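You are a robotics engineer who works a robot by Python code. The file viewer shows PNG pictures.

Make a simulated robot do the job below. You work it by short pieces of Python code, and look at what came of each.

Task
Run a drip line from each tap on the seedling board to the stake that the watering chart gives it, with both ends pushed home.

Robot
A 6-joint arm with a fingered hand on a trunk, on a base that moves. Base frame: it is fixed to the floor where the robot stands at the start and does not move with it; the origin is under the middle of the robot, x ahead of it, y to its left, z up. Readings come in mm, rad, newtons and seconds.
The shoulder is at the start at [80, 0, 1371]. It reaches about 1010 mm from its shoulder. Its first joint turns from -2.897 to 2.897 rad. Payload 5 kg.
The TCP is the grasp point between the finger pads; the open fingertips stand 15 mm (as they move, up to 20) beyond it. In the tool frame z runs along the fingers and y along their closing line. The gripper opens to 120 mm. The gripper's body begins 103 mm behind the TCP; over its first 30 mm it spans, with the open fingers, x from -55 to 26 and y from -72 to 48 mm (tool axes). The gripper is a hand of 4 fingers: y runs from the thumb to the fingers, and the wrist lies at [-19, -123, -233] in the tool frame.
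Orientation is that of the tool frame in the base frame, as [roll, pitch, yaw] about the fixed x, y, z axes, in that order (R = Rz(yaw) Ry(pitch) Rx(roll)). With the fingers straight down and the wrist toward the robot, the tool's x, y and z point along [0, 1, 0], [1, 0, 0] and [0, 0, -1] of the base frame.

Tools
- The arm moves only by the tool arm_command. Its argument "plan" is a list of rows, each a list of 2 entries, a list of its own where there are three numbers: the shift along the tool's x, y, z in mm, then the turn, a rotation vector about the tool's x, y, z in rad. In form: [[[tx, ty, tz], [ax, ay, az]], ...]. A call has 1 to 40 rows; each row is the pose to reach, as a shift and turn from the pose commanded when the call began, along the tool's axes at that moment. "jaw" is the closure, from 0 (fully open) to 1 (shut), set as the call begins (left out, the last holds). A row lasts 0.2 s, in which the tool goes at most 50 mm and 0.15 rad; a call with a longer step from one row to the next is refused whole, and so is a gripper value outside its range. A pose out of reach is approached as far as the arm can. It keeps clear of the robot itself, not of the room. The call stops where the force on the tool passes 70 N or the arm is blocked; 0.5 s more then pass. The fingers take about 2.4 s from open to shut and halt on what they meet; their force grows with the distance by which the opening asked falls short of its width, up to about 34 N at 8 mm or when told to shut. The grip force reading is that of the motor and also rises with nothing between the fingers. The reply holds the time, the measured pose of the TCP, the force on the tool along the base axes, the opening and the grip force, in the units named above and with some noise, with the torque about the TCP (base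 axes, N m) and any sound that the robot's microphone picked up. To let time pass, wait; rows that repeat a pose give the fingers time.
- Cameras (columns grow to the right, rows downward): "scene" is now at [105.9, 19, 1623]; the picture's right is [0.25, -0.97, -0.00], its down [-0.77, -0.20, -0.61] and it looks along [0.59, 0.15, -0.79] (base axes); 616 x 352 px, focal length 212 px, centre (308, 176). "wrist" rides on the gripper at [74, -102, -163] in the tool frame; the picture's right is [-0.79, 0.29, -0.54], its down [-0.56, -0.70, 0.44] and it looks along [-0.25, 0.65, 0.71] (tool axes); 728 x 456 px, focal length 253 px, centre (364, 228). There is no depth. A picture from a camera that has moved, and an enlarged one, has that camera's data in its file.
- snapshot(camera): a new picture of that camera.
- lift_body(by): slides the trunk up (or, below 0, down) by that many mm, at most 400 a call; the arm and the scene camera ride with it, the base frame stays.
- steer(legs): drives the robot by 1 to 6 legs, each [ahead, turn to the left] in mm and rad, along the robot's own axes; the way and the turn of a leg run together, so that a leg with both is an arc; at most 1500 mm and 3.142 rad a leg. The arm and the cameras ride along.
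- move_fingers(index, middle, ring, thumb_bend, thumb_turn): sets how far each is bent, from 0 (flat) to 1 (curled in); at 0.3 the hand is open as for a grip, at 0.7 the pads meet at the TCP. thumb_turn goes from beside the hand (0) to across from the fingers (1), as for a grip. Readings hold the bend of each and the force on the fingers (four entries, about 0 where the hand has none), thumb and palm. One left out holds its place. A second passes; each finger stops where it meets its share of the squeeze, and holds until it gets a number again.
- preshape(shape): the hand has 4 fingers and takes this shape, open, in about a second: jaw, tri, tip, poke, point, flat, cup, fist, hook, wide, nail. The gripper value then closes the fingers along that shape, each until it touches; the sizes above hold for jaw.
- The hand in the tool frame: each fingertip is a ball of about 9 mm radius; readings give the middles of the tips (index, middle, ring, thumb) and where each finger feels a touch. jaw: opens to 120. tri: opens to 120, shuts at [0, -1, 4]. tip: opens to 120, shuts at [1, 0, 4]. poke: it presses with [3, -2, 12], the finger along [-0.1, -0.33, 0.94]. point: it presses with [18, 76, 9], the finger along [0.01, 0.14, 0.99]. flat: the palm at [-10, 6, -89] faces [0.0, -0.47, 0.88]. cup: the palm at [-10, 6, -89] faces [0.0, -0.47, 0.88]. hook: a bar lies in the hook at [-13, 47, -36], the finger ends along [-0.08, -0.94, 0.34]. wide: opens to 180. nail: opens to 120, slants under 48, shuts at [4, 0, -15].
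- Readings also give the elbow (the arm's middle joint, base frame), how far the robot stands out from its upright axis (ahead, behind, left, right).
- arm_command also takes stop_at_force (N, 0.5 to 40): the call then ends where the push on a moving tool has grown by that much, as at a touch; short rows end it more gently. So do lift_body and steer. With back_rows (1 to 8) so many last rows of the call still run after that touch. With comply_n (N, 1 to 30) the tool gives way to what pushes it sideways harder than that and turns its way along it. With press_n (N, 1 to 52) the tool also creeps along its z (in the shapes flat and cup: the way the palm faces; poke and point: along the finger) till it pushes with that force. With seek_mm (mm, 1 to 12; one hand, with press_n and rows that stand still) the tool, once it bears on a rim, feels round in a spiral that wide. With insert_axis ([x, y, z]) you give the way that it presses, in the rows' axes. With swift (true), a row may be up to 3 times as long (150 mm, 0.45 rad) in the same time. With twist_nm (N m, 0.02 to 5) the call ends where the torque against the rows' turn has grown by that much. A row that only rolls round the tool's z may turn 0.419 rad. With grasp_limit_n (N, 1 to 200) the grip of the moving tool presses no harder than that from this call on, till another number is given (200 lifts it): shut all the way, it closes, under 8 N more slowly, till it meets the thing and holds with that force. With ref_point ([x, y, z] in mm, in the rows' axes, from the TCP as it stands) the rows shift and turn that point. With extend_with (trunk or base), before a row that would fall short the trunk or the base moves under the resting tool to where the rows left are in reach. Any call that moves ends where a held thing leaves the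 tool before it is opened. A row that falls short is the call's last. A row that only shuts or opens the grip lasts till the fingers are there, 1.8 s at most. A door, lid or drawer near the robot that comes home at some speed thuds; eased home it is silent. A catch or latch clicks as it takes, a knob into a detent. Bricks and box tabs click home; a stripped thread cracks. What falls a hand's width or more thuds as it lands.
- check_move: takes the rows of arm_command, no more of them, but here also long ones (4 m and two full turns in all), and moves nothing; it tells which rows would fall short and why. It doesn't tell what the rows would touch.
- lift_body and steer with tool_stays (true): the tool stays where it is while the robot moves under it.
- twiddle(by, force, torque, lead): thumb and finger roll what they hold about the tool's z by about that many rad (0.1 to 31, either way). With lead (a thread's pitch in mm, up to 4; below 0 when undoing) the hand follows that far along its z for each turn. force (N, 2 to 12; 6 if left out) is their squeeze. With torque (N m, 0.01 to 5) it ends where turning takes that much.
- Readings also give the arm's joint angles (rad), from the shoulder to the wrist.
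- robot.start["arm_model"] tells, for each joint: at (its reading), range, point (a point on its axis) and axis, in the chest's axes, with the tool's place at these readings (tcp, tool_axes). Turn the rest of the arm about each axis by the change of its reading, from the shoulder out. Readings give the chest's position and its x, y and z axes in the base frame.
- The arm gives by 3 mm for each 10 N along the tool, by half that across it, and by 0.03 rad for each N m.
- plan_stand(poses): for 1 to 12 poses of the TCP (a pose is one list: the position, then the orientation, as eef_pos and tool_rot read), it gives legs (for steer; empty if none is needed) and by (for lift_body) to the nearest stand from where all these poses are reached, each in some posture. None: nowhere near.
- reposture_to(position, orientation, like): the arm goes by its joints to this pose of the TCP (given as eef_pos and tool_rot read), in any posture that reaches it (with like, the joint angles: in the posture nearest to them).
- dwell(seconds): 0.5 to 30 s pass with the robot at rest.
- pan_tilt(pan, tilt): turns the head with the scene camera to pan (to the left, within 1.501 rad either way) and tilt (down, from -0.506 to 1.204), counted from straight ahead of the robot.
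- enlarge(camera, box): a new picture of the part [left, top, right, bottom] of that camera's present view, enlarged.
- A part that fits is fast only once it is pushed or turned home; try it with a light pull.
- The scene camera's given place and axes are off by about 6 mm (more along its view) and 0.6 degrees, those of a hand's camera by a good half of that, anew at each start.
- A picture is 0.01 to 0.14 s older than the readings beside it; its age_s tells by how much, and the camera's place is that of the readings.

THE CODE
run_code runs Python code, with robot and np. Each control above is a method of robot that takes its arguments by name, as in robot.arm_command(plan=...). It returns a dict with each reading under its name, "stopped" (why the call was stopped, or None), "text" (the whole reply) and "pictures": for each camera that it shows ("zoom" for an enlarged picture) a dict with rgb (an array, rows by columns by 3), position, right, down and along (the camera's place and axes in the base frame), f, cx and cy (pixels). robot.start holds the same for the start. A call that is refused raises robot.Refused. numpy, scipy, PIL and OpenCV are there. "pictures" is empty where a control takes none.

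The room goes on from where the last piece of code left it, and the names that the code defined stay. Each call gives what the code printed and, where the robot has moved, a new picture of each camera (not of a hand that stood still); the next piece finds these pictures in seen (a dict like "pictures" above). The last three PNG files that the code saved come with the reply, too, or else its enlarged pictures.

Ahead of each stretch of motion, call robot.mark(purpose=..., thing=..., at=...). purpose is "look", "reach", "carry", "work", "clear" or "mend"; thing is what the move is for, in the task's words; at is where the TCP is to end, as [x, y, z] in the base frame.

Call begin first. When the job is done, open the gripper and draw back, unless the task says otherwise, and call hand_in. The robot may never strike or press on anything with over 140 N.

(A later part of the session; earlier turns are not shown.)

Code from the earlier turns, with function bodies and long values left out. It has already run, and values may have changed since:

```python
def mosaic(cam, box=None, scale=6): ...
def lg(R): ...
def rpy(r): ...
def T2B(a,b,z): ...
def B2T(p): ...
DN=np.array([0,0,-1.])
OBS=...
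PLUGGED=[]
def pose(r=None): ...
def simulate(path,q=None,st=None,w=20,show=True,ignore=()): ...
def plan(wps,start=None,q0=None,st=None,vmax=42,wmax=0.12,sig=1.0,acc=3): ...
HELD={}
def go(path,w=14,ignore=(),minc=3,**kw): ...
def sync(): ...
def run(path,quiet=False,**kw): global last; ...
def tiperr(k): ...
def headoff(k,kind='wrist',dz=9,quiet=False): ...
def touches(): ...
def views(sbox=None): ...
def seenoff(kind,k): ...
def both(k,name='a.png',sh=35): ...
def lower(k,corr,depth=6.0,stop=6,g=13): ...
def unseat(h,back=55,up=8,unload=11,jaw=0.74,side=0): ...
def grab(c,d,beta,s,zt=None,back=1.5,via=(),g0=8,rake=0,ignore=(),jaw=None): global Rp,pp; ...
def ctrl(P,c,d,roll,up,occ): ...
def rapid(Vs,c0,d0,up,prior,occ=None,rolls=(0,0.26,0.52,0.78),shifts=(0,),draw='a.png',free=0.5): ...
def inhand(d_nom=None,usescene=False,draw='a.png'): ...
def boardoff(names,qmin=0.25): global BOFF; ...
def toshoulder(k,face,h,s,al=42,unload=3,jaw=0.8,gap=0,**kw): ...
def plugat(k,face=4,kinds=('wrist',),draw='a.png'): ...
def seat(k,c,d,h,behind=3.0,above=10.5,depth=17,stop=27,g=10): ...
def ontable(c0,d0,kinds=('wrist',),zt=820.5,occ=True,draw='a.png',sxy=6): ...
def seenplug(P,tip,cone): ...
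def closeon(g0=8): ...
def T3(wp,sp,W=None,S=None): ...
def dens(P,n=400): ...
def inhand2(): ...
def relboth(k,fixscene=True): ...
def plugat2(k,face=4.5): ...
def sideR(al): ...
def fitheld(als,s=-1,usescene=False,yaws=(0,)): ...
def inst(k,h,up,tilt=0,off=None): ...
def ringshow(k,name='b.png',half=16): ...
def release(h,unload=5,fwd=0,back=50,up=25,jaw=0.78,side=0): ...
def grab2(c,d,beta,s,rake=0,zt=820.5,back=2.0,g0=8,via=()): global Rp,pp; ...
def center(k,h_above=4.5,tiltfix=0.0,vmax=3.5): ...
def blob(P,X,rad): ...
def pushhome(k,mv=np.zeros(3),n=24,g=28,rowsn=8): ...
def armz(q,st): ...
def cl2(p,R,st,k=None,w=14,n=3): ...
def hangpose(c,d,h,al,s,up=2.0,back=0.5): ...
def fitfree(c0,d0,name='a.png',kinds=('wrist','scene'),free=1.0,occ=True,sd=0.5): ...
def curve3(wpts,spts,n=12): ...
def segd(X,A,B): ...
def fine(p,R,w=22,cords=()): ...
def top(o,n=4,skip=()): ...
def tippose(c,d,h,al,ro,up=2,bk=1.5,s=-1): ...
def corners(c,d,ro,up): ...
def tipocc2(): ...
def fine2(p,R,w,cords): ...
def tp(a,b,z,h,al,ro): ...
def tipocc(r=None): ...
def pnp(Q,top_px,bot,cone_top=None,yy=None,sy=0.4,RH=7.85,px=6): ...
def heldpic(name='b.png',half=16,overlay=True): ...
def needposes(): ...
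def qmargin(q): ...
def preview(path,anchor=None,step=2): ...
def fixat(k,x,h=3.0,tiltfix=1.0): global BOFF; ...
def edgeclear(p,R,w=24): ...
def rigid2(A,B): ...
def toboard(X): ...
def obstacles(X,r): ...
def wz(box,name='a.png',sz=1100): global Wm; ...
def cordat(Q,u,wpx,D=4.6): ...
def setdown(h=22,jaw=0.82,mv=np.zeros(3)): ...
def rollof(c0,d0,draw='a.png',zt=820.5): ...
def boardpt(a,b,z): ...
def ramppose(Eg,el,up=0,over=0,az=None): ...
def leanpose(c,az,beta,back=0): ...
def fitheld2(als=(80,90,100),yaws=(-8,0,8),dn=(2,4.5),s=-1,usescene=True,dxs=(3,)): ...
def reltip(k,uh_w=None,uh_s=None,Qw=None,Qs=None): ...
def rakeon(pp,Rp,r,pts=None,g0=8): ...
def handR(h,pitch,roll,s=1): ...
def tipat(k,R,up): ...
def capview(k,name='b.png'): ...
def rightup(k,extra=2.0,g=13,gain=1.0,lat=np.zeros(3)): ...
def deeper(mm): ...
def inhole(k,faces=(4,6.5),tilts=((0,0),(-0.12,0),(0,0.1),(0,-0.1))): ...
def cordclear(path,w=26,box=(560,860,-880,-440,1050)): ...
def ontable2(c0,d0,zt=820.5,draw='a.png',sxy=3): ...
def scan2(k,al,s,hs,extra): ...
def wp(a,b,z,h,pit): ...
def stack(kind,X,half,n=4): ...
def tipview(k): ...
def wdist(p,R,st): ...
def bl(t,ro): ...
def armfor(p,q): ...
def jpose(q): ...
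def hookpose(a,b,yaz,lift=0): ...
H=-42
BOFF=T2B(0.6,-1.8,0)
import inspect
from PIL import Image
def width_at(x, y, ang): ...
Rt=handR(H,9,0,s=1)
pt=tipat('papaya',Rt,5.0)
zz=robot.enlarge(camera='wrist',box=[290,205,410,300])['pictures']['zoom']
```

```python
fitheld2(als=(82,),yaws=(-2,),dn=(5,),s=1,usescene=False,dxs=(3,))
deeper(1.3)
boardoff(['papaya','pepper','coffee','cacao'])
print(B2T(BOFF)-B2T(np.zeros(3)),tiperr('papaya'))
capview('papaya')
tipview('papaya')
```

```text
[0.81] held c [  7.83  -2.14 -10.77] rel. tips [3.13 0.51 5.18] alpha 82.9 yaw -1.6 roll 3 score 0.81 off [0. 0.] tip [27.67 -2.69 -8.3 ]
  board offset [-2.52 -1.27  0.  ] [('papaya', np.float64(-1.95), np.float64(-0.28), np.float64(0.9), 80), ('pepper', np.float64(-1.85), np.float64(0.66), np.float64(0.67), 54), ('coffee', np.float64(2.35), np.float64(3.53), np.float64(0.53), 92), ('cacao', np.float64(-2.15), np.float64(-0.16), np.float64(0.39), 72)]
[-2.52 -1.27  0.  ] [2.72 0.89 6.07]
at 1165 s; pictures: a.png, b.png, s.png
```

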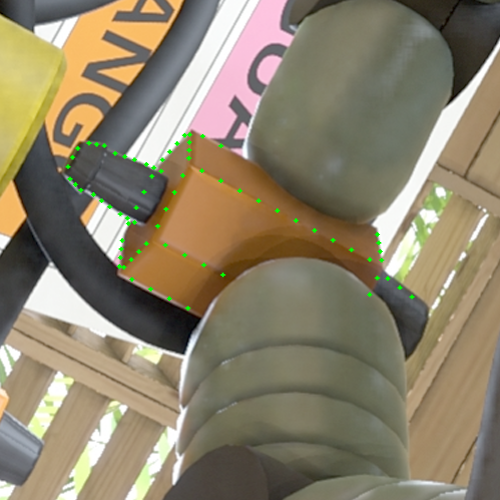

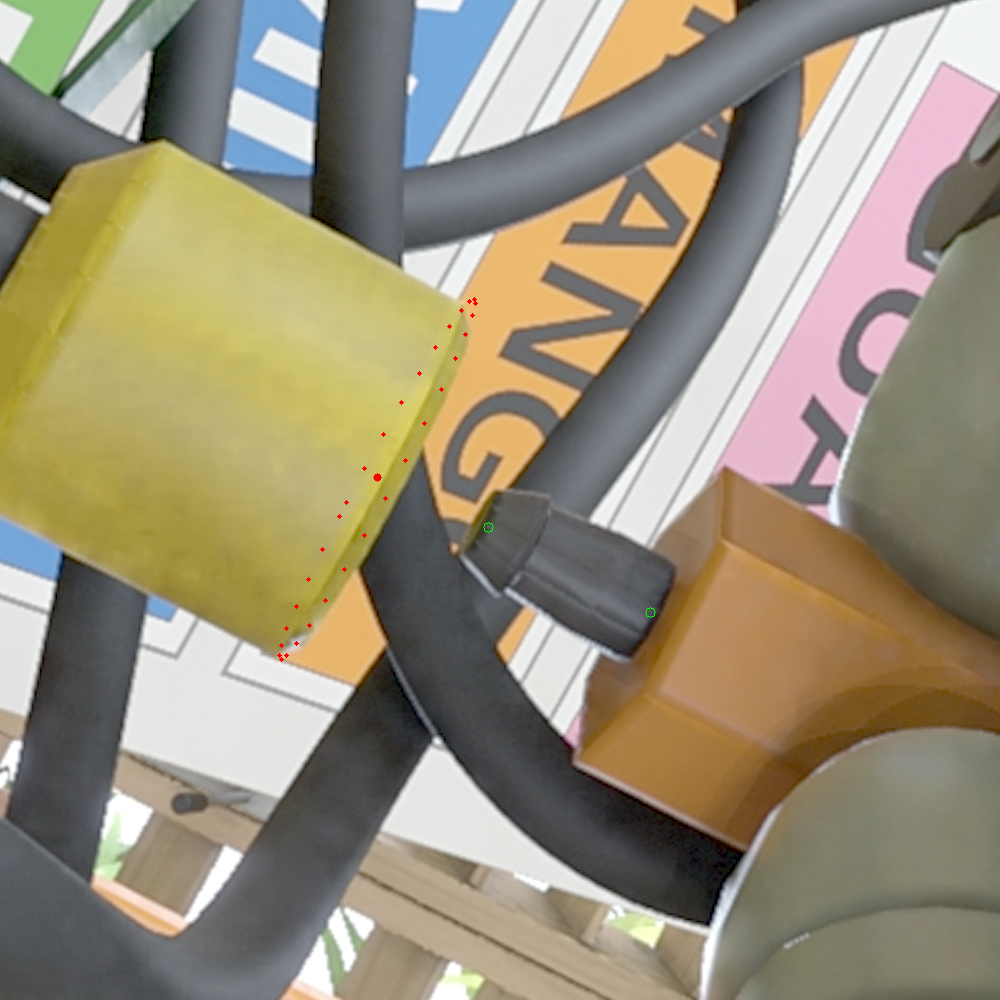

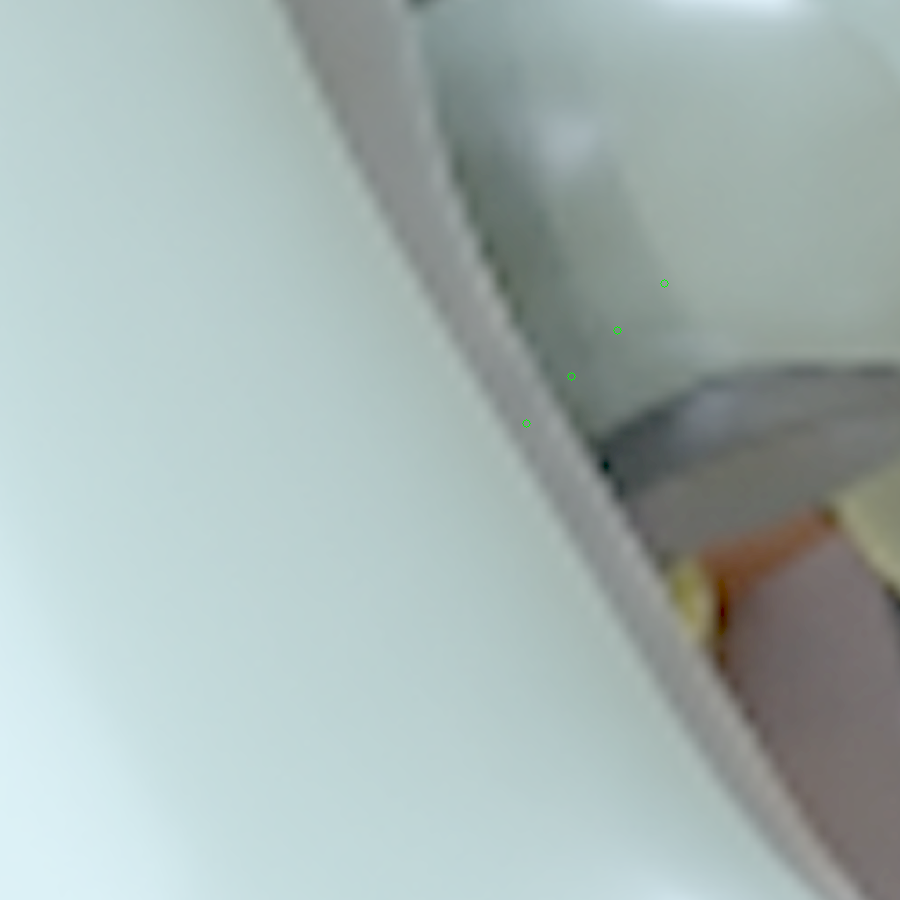

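```python
for names in (['papaya','pepper','cacao'],['papaya','pepper'],['papaya','pepper','t1','t2','t3'],['papaya','t1','t2','t3','cacao','pepper']):
    try:
        boardoff(names); print(names,tiperr('papaya'))
    except Exception as e: print(names,e)
import dis
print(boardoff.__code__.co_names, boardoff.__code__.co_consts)
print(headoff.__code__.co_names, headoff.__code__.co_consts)
Image.fromarray(zz['rgb']).save('a.png')
```

```text
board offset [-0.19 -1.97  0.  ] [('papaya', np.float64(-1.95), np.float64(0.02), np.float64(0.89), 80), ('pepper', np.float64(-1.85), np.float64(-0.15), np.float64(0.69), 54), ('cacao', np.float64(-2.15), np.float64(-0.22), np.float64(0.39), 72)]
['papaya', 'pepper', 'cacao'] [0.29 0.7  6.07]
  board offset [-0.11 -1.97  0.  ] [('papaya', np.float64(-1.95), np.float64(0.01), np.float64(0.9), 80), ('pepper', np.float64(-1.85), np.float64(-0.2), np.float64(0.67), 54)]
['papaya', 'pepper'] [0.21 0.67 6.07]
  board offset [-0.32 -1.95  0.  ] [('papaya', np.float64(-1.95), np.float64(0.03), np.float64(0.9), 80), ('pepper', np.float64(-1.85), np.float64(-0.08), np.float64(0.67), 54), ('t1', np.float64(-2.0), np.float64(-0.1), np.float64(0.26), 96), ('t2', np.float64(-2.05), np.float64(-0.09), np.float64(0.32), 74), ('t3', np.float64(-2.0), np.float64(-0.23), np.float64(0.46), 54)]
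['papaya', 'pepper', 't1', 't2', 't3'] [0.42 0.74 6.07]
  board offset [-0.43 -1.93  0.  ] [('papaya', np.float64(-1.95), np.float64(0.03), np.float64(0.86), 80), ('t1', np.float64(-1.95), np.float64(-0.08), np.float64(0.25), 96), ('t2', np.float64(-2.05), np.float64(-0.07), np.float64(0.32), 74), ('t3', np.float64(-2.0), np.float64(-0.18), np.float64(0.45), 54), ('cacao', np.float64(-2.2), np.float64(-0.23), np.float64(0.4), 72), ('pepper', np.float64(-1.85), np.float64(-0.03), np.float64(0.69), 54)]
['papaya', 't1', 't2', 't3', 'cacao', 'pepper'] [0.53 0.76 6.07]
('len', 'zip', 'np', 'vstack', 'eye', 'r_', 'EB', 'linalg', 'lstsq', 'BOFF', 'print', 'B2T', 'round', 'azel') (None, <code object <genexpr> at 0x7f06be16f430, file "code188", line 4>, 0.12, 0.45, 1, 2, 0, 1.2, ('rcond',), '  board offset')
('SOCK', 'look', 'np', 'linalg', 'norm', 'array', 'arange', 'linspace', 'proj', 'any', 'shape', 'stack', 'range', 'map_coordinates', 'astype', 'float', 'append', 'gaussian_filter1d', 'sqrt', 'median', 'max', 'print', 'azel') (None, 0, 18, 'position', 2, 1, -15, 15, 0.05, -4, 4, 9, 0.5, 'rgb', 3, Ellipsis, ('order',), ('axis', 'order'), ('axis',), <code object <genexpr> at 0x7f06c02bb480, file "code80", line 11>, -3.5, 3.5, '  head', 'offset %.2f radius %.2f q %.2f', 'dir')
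at 1165 s; pictures: a.png
```

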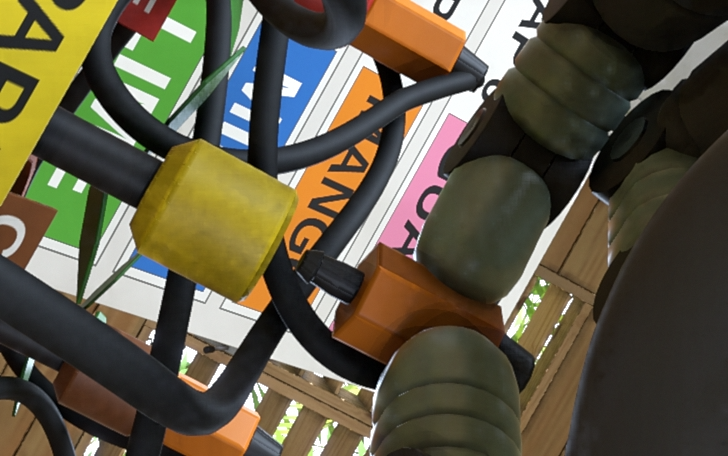

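```python
boardoff(['papaya','pepper','t1','t2','t3'])
e=tiperr('papaya'); print(e)
p0,Rn=pose()
robot.mark(purpose='work',thing='push drip line 1 into the papaya stake',at=[float(x) for x in tipat('papaya',Rn,-10)])
lat=T2B(-e[0],-e[1],0)-T2B(0,0,0)
rows=[]
for i,d in enumerate((1.3,2.8,4.3,5.8,7.2,8.6)):
    s=lat*min(1,(i+1)/2)+DN*d
    rows.append([[float(x) for x in Rn.T@s],[0,0,0]])
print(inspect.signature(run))
last=robot.arm_command(plan=rows,stop_at_force=3)
sync()
print(last['stopped'],last['ft_force'],B2T(pose()[0]),tiperr('papaya'))
touches()
capview('papaya')
```

```text
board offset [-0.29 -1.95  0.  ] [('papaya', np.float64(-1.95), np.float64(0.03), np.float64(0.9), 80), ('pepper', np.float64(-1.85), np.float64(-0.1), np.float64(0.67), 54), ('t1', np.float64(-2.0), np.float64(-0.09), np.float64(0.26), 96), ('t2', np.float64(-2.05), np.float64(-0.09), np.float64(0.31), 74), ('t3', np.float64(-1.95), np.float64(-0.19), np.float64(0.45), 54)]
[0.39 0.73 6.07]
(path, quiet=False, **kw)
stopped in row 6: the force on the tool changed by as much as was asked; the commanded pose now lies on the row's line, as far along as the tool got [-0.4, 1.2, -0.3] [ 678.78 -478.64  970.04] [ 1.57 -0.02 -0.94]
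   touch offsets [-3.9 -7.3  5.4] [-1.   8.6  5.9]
at 1167 s; pictures: scene, wrist, b.png
```

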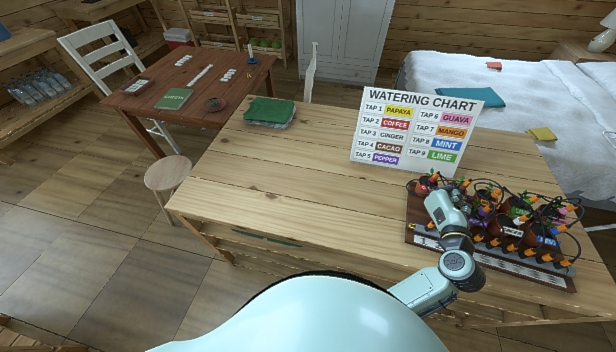

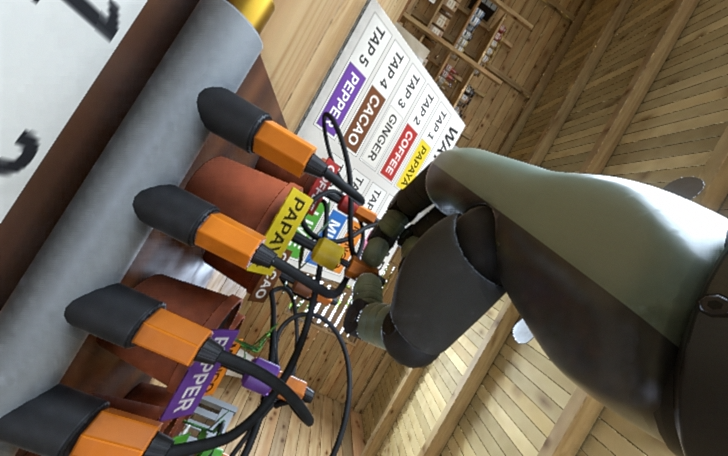

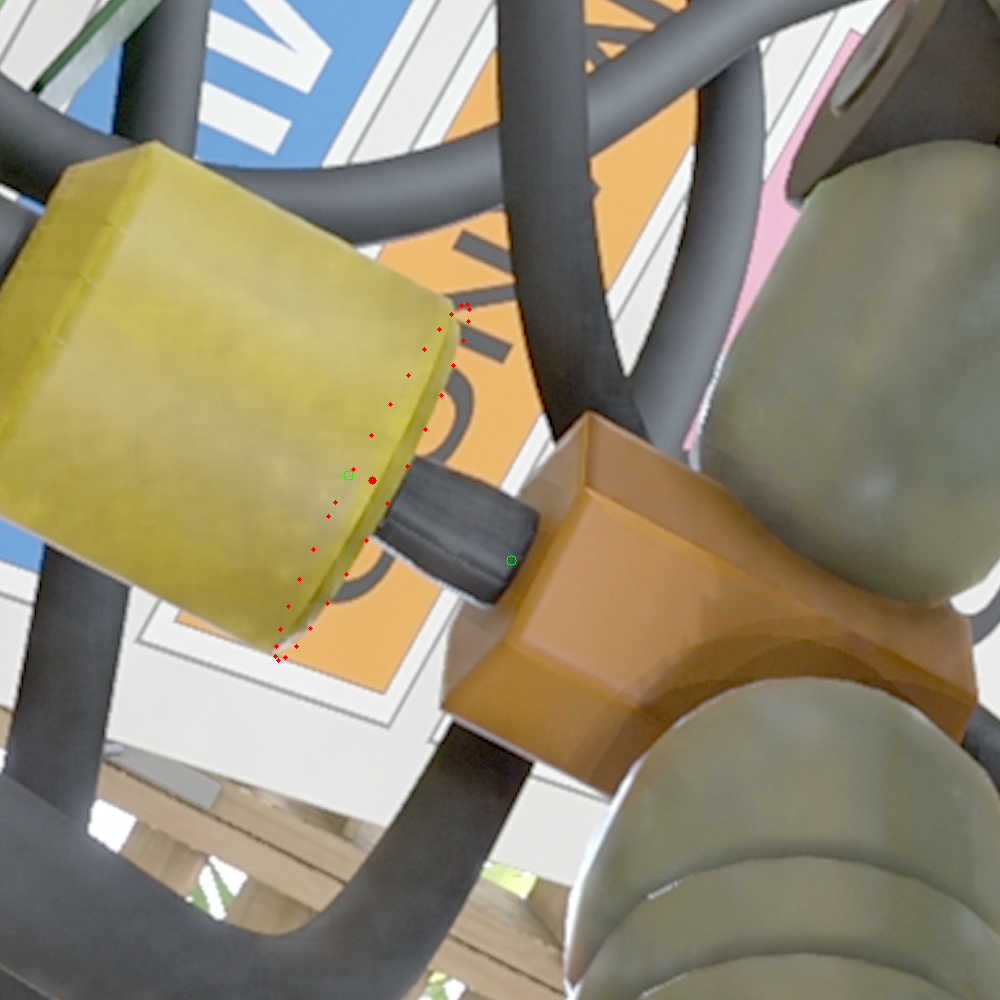

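```python
p1,Rn=pose()
last=robot.arm_command(plan=[[[0,0,0],[0,0,0]]]*5,press_n=9,insert_axis=[float(x) for x in Rn.T@DN],grasp_limit_n=17)
sync()
print(last['stopped'],last['ft_force'],B2T(pose()[0]),tiperr('papaya'))
print([l for l in last['text'].split('\n') if 'sound' in l or 'snap' in l or 'press' in l])
touches()
inhole('papaya',faces=(4,6))
capview('papaya')
```

```text
None [-0.6, 2.3, 6.1] [ 676.92 -478.31  966.72] [-0.21 -0.41 -4.3 ]
[]
   touch offsets [-4.1 -5.   4.6] [-3.8  7.5  6.5]
face [ 0.41 -0.16  5.86] dir [167. -87.] score 0.62 rel tips [2.34 2.04 5.1 ] d [ 0.99 -0.03  0.11]
at 1168 s; pictures: scene, wrist, a.png, b.png
```

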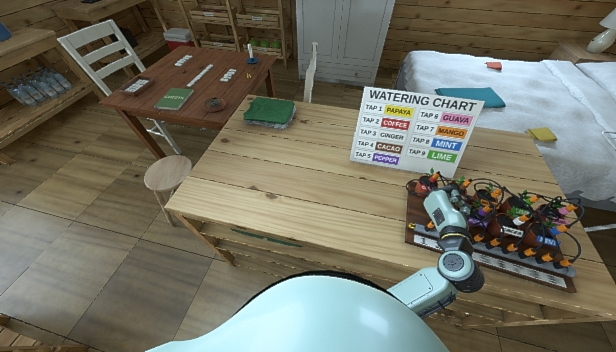

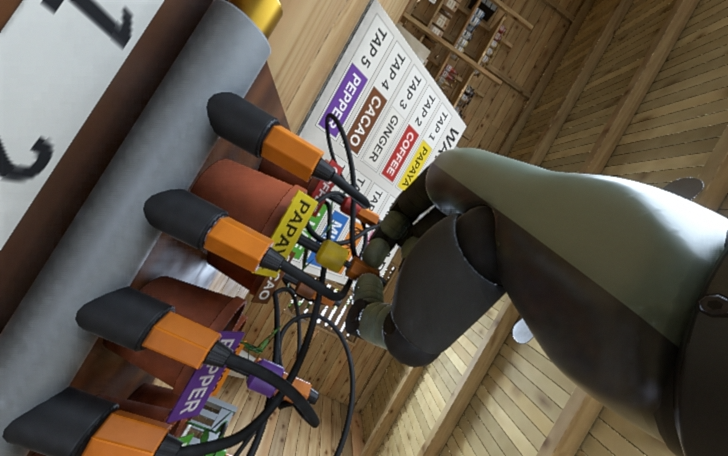

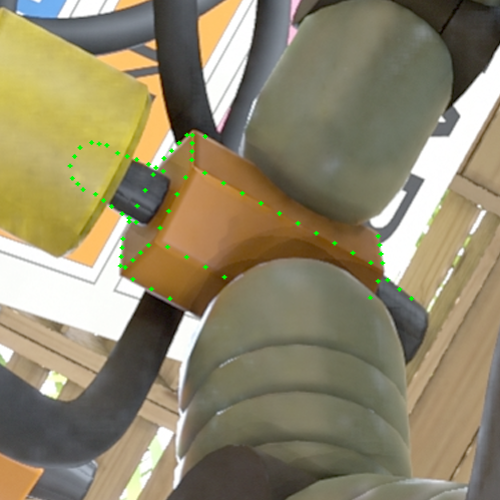

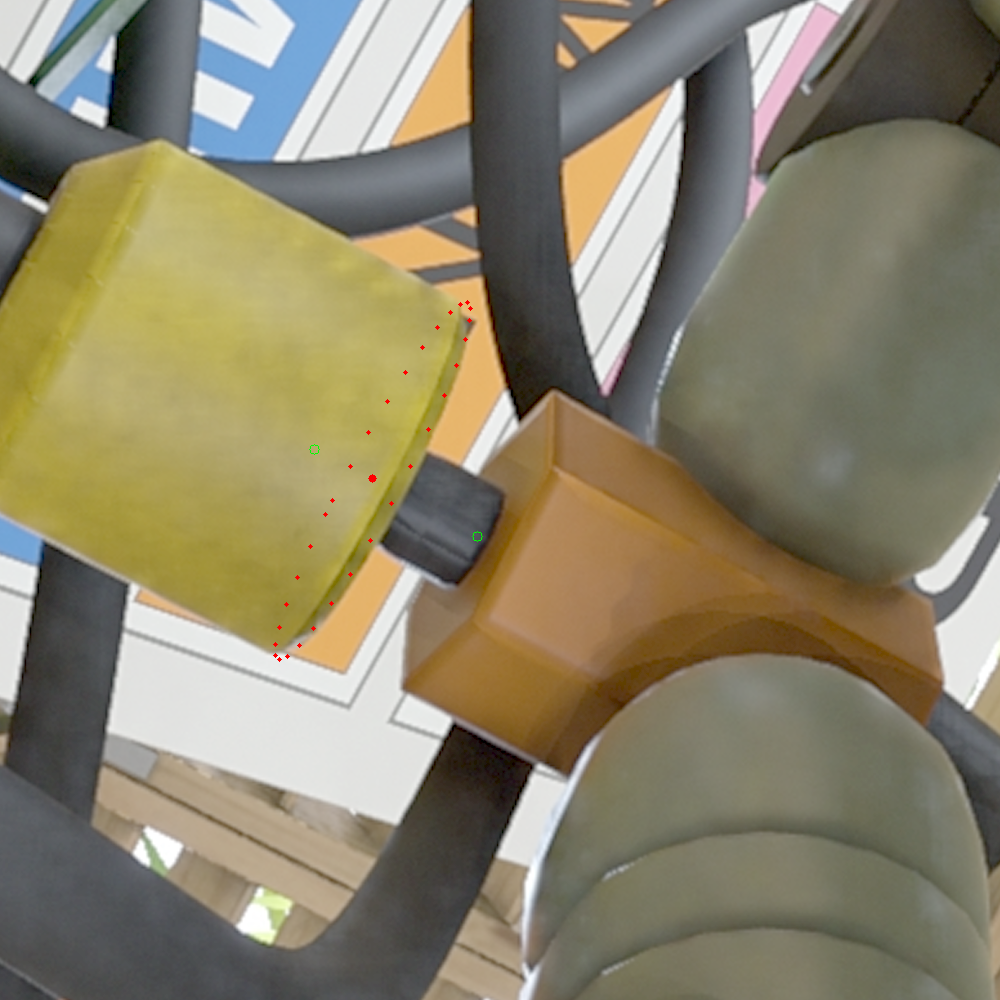

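```python
p1,Rn=pose()
rows=[[[float(x) for x in Rn.T@(DN*d)],[0,0,0]] for d in (0.3,0.8,1.8,3,4.2,5.4,6.6,7.8,9,10.5)]
last=robot.arm_command(plan=rows,stop_at_force=19,grasp_limit_n=27)
sync()
print(last['text'])
print(B2T(pose()[0]))
touches()
capview('papaya')
```

```text
time_s: 1170.3
eef_pos: [803.3, -201.2, 961.6]
tool_rot: [3.12, 1.422, 2.747]
ft_force: [-0.7, 3.6, 13.6]
torque: [0.12, 0.13, -0.03]
grip_width: 3.6
gripper_force: 26.4
shape: nail
bend: [0.74, 1.0, 1.0, 0.48, 1.0]
finger forces: [28.7, 0.1, 0.0, 0.0, 26.2, 0.0]
fingertips: [[4.5, 11.3, -13.7], [-10.8, -2.5, -69.9], [-32.7, -5.1, -78.5], [1.0, -14.3, -16.7]]
touch: [[2.8, 5.2, -9.1], -, -, [-0.9, -7.7, -9.8]]
joint angles: [0.878, 0.037, 0.0, 2.114, 0.981, -1.031, -2.251]
elbow: [283.4, -79.6, 858.8]
joints allow a turn about the tool's z of: [1.047, -1.571]
trunk travel left (down, up): [-545.0, 295.0]
robot x, y, heading: [157.5, -83.6, 0.358]
stands out: [578.0, 296.0, 338.0, 365.0]
chest position: [160.5, -80.5, 1265.5]
chest axes: [[0.937, 0.3494, 0.001], [-0.3494, 0.937, -0.0012], [-0.0014, 0.0007, 1.0]]
head pan, tilt: [0.248, 0.916]
heard: snap
[ 677.36 -478.32  959.76]
   touch offsets [-1.7 -6.1  4.6] [-1.9  6.6  6.9]
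at 1170 s; pictures: scene, wrist, b.png
```

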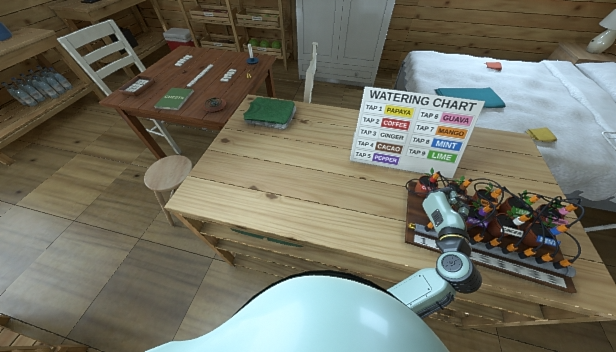

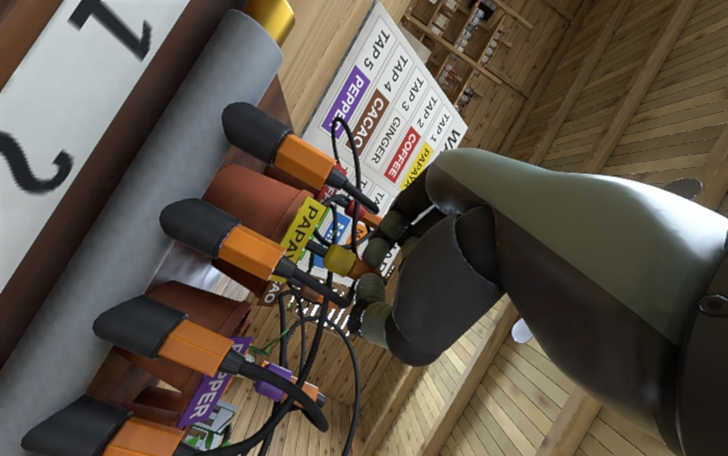

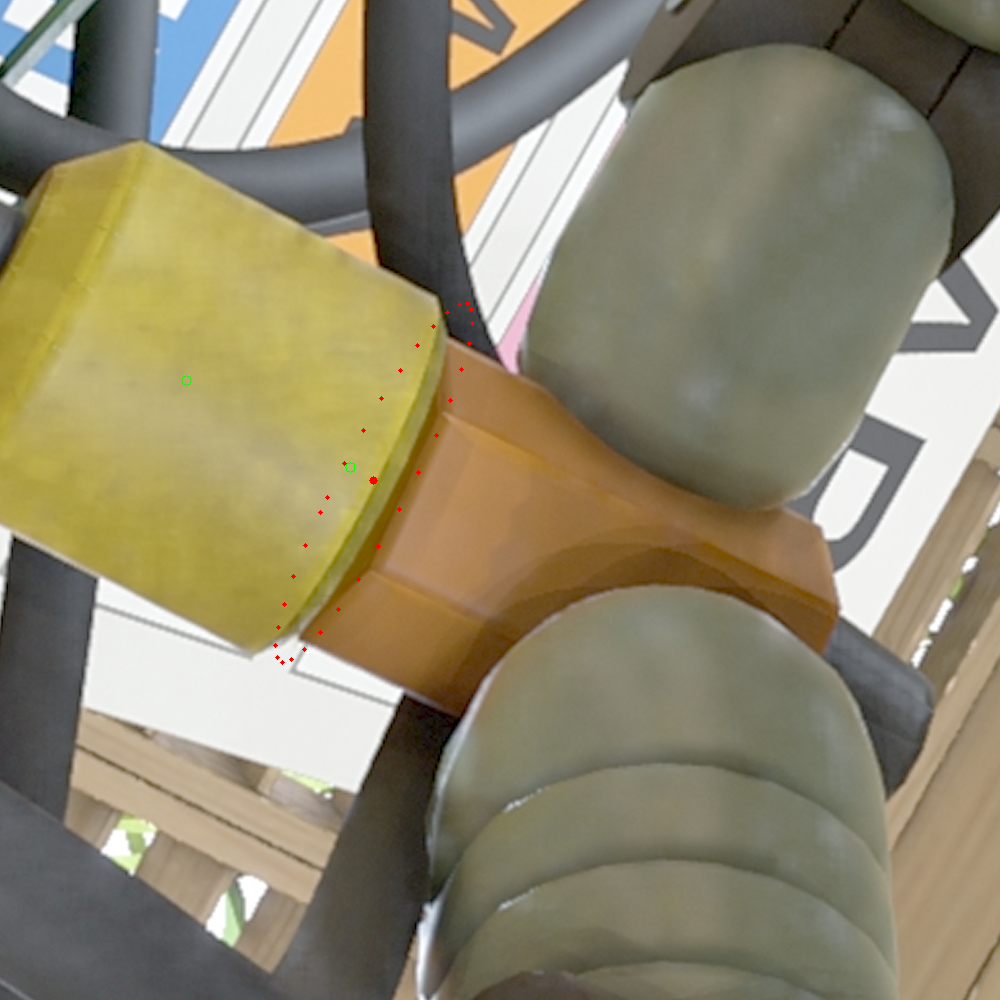

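```python
PLUGGED.append('papaya')
release(H,unload=6,back=40,up=36,jaw=0.80)
print(last['ft_force'],B2T(pose()[0]))
views([400,160,500,240])
```

```text
Traceback (most recent call last):
  File "code600", line 2, in <module>
    release(H,unload=6,back=40,up=36,jaw=0.80)
    ~~~~~~~^^^^^^^^^^^^^^^^^^^^^^^^^^^^^^^^^^^
  File "code267", line 4, in release
    run([(pn+(hd(h+90)*side-hd(h)*back)*f_+(hd(h)*fwd+[0,0,unload])*u_+[0,0,up*z_],Rn) for f_,u_,z_ in W_],jaw=jaw)
    ~~~^^^^^^^^^^^^^^^^^^^^^^^^^^^^^^^^^^^^^^^^^^^^^^^^^^^^^^^^^^^^^^^^^^^^^^^^^^^^^^^^^^^^^^^^^^^^^^^^^^^^^^^^^^^^
  File "code42", line 13, in run
    last=robot.arm_command(plan=rows(path),**kw)
                                ~~~~^^^^^^
TypeError: 'list' object is not callable
at 1170 s; pictures: none, as the robot has not moved
```

```python
import gc,types
fs=[o for o in gc.get_objects() if isinstance(o,types.FunctionType) and o.__name__=='rows']
print(fs)
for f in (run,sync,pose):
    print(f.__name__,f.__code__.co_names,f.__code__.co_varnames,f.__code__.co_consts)
dis.dis(run)
dis.dis(sync)
```

```text
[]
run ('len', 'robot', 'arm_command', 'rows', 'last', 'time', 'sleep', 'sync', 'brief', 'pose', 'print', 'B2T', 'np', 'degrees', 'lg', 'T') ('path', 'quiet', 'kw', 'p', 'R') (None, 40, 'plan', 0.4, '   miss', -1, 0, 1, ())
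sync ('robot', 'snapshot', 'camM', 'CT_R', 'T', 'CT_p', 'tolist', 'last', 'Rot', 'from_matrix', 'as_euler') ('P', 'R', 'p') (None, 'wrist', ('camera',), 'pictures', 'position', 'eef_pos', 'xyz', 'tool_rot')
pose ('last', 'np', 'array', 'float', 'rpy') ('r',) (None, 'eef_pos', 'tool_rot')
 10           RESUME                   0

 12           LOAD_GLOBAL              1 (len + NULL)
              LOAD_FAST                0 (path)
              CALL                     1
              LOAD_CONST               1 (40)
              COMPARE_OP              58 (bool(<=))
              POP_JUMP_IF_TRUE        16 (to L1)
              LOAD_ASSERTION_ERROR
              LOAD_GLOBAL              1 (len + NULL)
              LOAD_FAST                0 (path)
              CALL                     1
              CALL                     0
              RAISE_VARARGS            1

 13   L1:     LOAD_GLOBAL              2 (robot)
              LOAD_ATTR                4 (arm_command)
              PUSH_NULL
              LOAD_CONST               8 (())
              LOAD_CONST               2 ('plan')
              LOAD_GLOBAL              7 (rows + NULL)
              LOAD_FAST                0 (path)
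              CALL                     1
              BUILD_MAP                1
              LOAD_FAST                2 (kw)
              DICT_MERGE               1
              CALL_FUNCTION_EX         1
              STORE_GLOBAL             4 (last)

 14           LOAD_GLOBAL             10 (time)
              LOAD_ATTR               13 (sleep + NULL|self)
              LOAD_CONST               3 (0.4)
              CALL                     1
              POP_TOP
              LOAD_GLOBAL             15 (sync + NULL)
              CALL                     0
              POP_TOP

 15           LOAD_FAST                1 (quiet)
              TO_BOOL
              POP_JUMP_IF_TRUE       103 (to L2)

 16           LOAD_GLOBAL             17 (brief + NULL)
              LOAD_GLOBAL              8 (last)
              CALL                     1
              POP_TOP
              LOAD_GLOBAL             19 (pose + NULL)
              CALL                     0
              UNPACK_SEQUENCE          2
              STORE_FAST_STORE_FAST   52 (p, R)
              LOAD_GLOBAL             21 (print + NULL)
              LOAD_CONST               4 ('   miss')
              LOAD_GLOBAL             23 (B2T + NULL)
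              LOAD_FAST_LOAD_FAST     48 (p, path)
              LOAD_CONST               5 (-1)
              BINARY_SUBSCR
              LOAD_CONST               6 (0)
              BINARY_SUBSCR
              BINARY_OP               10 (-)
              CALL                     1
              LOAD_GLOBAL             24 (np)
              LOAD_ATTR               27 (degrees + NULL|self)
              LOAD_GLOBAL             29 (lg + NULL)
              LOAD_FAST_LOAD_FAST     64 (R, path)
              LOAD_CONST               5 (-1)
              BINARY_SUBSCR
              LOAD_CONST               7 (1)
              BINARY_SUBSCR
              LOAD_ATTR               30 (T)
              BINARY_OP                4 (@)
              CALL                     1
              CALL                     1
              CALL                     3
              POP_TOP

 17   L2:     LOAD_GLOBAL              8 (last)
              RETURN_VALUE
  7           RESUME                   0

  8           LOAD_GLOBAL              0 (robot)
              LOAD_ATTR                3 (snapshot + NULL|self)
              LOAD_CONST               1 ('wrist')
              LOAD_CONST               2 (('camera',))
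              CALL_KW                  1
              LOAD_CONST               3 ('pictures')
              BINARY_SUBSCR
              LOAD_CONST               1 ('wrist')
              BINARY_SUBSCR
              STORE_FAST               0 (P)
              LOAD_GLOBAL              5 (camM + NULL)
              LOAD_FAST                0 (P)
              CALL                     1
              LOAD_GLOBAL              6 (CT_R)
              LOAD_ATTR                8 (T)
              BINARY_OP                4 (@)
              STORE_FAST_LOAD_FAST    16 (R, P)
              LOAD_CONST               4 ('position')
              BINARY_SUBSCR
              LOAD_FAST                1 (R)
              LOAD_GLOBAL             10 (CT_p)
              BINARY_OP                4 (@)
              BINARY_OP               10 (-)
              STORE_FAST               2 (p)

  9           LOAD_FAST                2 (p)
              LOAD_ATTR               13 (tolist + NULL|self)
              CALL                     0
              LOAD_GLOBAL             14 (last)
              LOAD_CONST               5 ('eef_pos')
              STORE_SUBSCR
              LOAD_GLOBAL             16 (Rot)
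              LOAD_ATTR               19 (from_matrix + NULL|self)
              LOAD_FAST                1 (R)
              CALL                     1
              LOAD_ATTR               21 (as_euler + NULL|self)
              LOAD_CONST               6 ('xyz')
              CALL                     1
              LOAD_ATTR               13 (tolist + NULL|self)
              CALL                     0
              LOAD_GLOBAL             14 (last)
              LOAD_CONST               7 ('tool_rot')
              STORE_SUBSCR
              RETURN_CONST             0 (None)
at 1170 s; pictures: none, as the robot has not moved
```

```python
def rows(path):
    p_,R_n=pose()
    return [[[float(x) for x in R_n.T@(np.array(q)-p_)],[float(x) for x in lg(R_n.T@Rq)]] for q,Rq in path]
pp,RR=pose()
print(rows([(pp+np.array([0,0,5.]),RR)]), RR.T@np.array([0,0,5.]))
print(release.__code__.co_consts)
release(H,unload=6,back=40,up=36,jaw=0.80)
print(last['ft_force'],B2T(pose()[0]))
views([400,160,500,240])
```

```text
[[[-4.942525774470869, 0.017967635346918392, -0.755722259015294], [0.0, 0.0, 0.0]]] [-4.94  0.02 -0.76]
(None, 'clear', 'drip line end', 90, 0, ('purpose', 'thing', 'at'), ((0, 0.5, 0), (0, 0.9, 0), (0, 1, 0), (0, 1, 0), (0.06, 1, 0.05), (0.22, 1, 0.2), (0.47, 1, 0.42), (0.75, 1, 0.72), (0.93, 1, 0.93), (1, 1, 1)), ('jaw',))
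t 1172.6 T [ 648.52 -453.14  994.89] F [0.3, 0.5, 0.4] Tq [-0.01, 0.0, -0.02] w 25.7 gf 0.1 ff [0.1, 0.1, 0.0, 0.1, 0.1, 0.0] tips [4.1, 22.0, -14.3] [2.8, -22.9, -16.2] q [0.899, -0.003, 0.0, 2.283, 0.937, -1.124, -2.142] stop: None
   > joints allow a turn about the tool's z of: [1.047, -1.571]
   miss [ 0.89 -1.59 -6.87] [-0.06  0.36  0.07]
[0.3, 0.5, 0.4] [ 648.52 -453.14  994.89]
at 1173 s; pictures: scene, wrist, w.png, s.png
```

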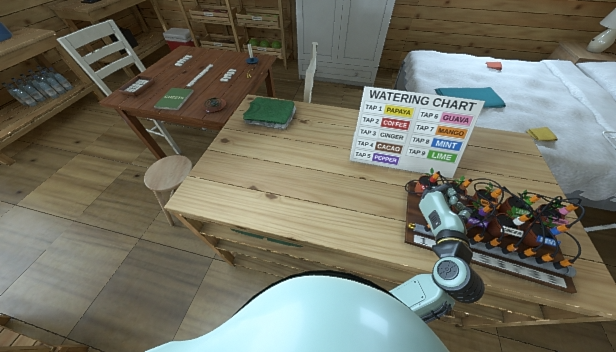

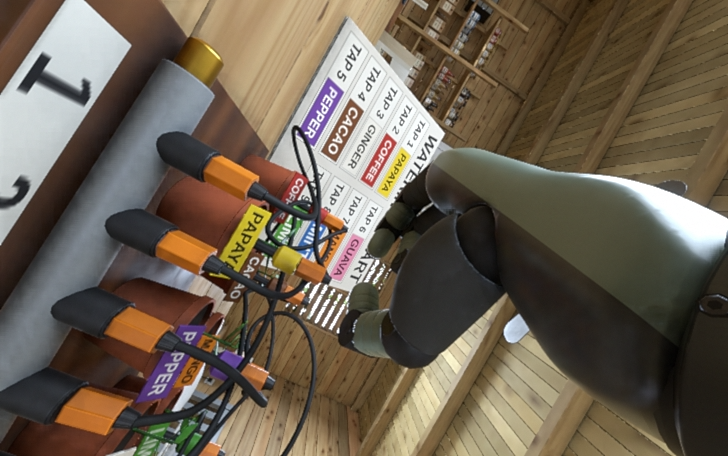

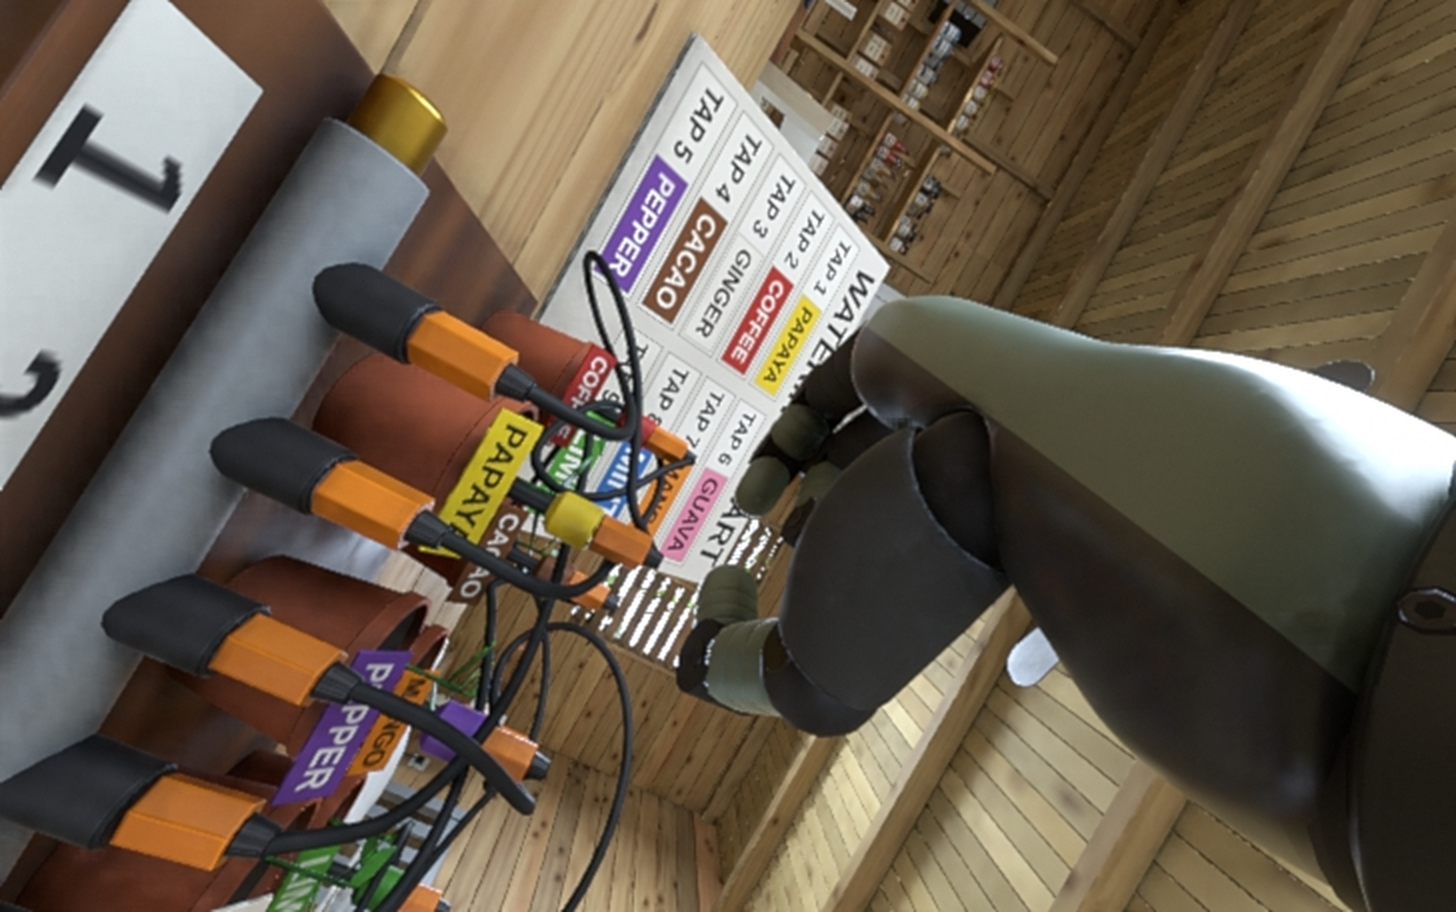

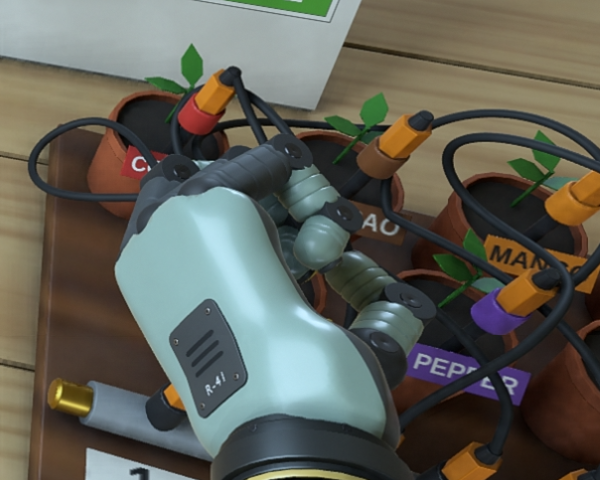

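```python
p0_,Rn=pose()
for tgt,h,pit in (((610,-290,1090),-35,15),((600,-250,1080),-35,15),((620,-250,1080),-30,20),((640,-260,1100),-42,9)):
    Rg=handR(h,pit,0,s=1)
    way=[(T2B(635,-425,1040),Rn),(T2B(*tgt),Rg)]
    pa=plan(way,w=30) if 'w' in inspect.signature(plan).parameters else plan(way)
    print(tgt,h,pit,len(pa)); preview(pa)
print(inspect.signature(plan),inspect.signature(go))
```

```text
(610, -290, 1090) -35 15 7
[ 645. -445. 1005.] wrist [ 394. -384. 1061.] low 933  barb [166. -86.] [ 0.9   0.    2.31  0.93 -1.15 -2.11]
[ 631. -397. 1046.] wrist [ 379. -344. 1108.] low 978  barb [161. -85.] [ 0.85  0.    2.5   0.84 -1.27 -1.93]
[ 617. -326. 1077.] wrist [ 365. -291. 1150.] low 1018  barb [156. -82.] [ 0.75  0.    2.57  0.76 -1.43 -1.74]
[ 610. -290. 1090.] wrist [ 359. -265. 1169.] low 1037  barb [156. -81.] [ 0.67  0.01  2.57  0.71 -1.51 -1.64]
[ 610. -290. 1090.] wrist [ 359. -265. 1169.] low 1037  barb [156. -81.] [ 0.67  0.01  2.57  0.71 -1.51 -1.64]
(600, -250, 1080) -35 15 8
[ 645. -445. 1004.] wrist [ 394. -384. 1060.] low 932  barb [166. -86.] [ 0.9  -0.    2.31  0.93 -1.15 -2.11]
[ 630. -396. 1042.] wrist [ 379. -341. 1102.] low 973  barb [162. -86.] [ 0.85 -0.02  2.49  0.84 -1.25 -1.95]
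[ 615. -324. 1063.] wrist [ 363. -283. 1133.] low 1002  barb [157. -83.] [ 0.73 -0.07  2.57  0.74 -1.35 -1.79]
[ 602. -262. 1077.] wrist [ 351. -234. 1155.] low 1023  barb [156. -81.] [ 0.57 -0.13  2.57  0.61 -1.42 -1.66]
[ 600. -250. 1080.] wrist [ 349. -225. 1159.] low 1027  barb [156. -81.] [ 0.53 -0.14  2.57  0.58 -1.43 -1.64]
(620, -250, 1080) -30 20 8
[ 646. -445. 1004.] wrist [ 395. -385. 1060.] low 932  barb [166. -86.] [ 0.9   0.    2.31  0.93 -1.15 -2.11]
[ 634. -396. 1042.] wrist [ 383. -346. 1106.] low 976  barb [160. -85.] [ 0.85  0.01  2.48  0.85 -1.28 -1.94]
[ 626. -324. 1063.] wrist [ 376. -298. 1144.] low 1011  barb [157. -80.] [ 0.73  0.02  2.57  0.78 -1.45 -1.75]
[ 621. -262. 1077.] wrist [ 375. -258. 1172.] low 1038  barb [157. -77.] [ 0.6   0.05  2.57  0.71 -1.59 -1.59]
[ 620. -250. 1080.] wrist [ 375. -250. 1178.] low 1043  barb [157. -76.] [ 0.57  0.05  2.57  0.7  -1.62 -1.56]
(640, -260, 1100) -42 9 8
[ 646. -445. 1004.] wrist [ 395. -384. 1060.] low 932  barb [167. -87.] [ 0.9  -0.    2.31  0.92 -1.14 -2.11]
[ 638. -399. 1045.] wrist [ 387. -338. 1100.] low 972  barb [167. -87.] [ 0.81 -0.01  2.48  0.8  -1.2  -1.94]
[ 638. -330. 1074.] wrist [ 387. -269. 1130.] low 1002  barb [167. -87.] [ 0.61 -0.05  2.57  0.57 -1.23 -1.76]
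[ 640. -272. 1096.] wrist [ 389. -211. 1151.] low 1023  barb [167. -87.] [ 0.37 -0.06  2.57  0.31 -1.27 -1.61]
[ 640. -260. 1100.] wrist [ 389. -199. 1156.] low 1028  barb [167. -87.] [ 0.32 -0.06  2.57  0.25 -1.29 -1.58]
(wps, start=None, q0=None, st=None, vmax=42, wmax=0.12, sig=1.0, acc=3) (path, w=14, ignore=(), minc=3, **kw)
at 1173 s; pictures: none, as the robot has not moved
```

```python
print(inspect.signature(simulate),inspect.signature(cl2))
for tgt,h,pit in (((690,-200,1040),-25,12),((680,-220,1030),-25,10),((700,-180,1030),-20,10)):
    Rg=handR(h,pit,0,s=1)
    way=[(T2B(648,-405,1030),Rn),(T2B(*tgt),Rg)]
    pa=plan(way)
    print(tgt,h,pit,len(pa)); preview(pa)
print([ (o[0] if isinstance(o,(tuple,list)) else o) for o in (OBS if not isinstance(OBS,dict) else OBS.keys())][:60])
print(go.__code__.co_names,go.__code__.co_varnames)
```

```text
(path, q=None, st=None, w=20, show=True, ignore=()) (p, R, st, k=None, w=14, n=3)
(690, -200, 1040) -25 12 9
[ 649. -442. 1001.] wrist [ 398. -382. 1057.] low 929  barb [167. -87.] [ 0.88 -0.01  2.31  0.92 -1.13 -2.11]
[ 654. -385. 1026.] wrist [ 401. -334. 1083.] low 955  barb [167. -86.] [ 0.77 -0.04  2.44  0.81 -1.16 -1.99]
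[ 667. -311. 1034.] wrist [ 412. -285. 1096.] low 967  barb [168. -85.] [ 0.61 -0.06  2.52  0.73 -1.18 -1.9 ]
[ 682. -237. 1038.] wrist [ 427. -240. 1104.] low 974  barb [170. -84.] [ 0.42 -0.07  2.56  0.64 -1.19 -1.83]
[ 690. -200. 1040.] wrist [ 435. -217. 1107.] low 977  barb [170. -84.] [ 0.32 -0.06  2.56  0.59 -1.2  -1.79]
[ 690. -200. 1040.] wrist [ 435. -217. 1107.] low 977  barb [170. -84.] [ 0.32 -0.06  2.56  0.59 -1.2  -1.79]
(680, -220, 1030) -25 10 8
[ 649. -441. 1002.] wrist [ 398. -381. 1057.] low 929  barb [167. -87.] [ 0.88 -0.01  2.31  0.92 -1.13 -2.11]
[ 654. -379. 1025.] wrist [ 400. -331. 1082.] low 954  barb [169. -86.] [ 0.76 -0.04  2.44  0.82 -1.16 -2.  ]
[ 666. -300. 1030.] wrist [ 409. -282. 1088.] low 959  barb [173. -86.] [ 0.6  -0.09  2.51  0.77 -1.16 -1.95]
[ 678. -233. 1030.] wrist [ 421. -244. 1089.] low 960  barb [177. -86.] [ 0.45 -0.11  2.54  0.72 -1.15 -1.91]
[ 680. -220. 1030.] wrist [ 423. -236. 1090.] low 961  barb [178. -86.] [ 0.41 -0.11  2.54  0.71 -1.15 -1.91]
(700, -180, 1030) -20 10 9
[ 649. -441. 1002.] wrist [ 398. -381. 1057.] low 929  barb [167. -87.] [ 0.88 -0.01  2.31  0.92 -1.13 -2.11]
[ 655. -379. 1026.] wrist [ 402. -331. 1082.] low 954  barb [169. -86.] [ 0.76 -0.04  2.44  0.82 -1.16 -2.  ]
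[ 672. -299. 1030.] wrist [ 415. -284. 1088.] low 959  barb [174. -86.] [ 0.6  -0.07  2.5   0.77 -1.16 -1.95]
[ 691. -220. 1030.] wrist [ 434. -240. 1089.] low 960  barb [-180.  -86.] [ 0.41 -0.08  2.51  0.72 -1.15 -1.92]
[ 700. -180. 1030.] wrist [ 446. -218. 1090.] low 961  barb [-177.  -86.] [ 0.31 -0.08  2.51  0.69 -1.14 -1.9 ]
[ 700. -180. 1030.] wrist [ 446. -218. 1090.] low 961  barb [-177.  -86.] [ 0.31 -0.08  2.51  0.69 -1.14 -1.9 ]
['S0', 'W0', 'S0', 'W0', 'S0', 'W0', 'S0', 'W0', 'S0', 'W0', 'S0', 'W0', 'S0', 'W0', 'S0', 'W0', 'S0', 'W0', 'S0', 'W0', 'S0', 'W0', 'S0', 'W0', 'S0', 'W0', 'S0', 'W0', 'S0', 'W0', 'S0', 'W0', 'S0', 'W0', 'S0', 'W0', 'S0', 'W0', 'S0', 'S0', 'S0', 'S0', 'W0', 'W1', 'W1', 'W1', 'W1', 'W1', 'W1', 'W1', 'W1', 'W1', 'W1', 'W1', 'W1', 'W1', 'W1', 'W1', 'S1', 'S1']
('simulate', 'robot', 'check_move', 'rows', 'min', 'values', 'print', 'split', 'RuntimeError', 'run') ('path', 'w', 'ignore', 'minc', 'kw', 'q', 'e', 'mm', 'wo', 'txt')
at 1173 s; pictures: none, as the robot has not moved
```

```python
Rg=handR(-20,10,0,s=1)
pg=T2B(700,-180,1030)
pa=plan([(T2B(648,-405,1032),Rn),(pg,Rg)])
robot.mark(purpose='clear',thing='drip line 1, hand away from the seedling board',at=[float(x) for x in pg])
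go(pa,w=10,jaw=0.0)
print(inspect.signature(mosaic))
```

```text
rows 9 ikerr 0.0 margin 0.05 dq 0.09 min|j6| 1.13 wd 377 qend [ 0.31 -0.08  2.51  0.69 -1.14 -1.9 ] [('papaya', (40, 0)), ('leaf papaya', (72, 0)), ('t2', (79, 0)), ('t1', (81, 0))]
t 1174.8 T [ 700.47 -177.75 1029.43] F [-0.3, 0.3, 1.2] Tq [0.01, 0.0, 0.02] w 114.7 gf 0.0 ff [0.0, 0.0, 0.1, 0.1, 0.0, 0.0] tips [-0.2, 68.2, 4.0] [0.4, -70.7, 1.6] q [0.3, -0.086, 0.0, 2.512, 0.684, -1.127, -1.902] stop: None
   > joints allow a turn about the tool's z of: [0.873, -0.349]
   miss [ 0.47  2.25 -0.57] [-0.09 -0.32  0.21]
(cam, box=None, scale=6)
at 1175 s; pictures: scene, wrist
```

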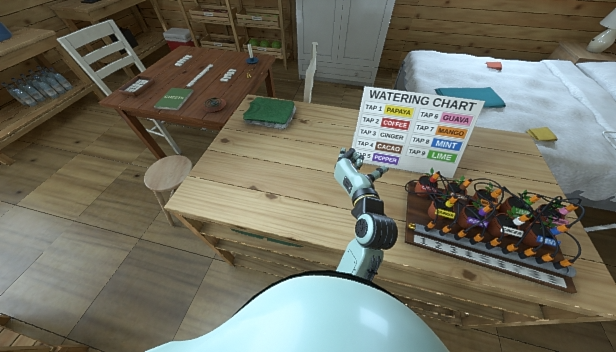

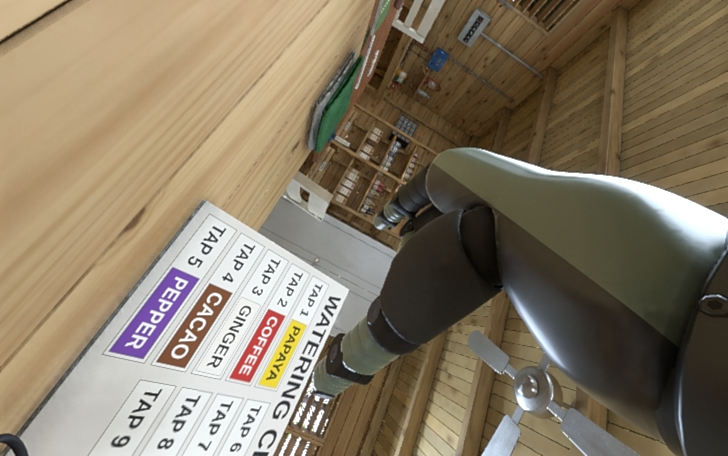

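```python
Mz=mosaic('scene',[392,158,600,300],6)
im=Mz['rgb']; print(im.shape)
Image.fromarray(im).save('a.png')
h_,w_=im.shape[:2]
Image.fromarray(im[40:640,40:700]).resize((1320,1200),Image.LANCZOS).save('b.png')
Image.fromarray(im[120:780,560:1240]).resize((1360,1320),Image.LANCZOS).save('s.png')
```

```text
(852, 1248, 3)
at 1175 s; pictures: a.png, b.png, s.png
```

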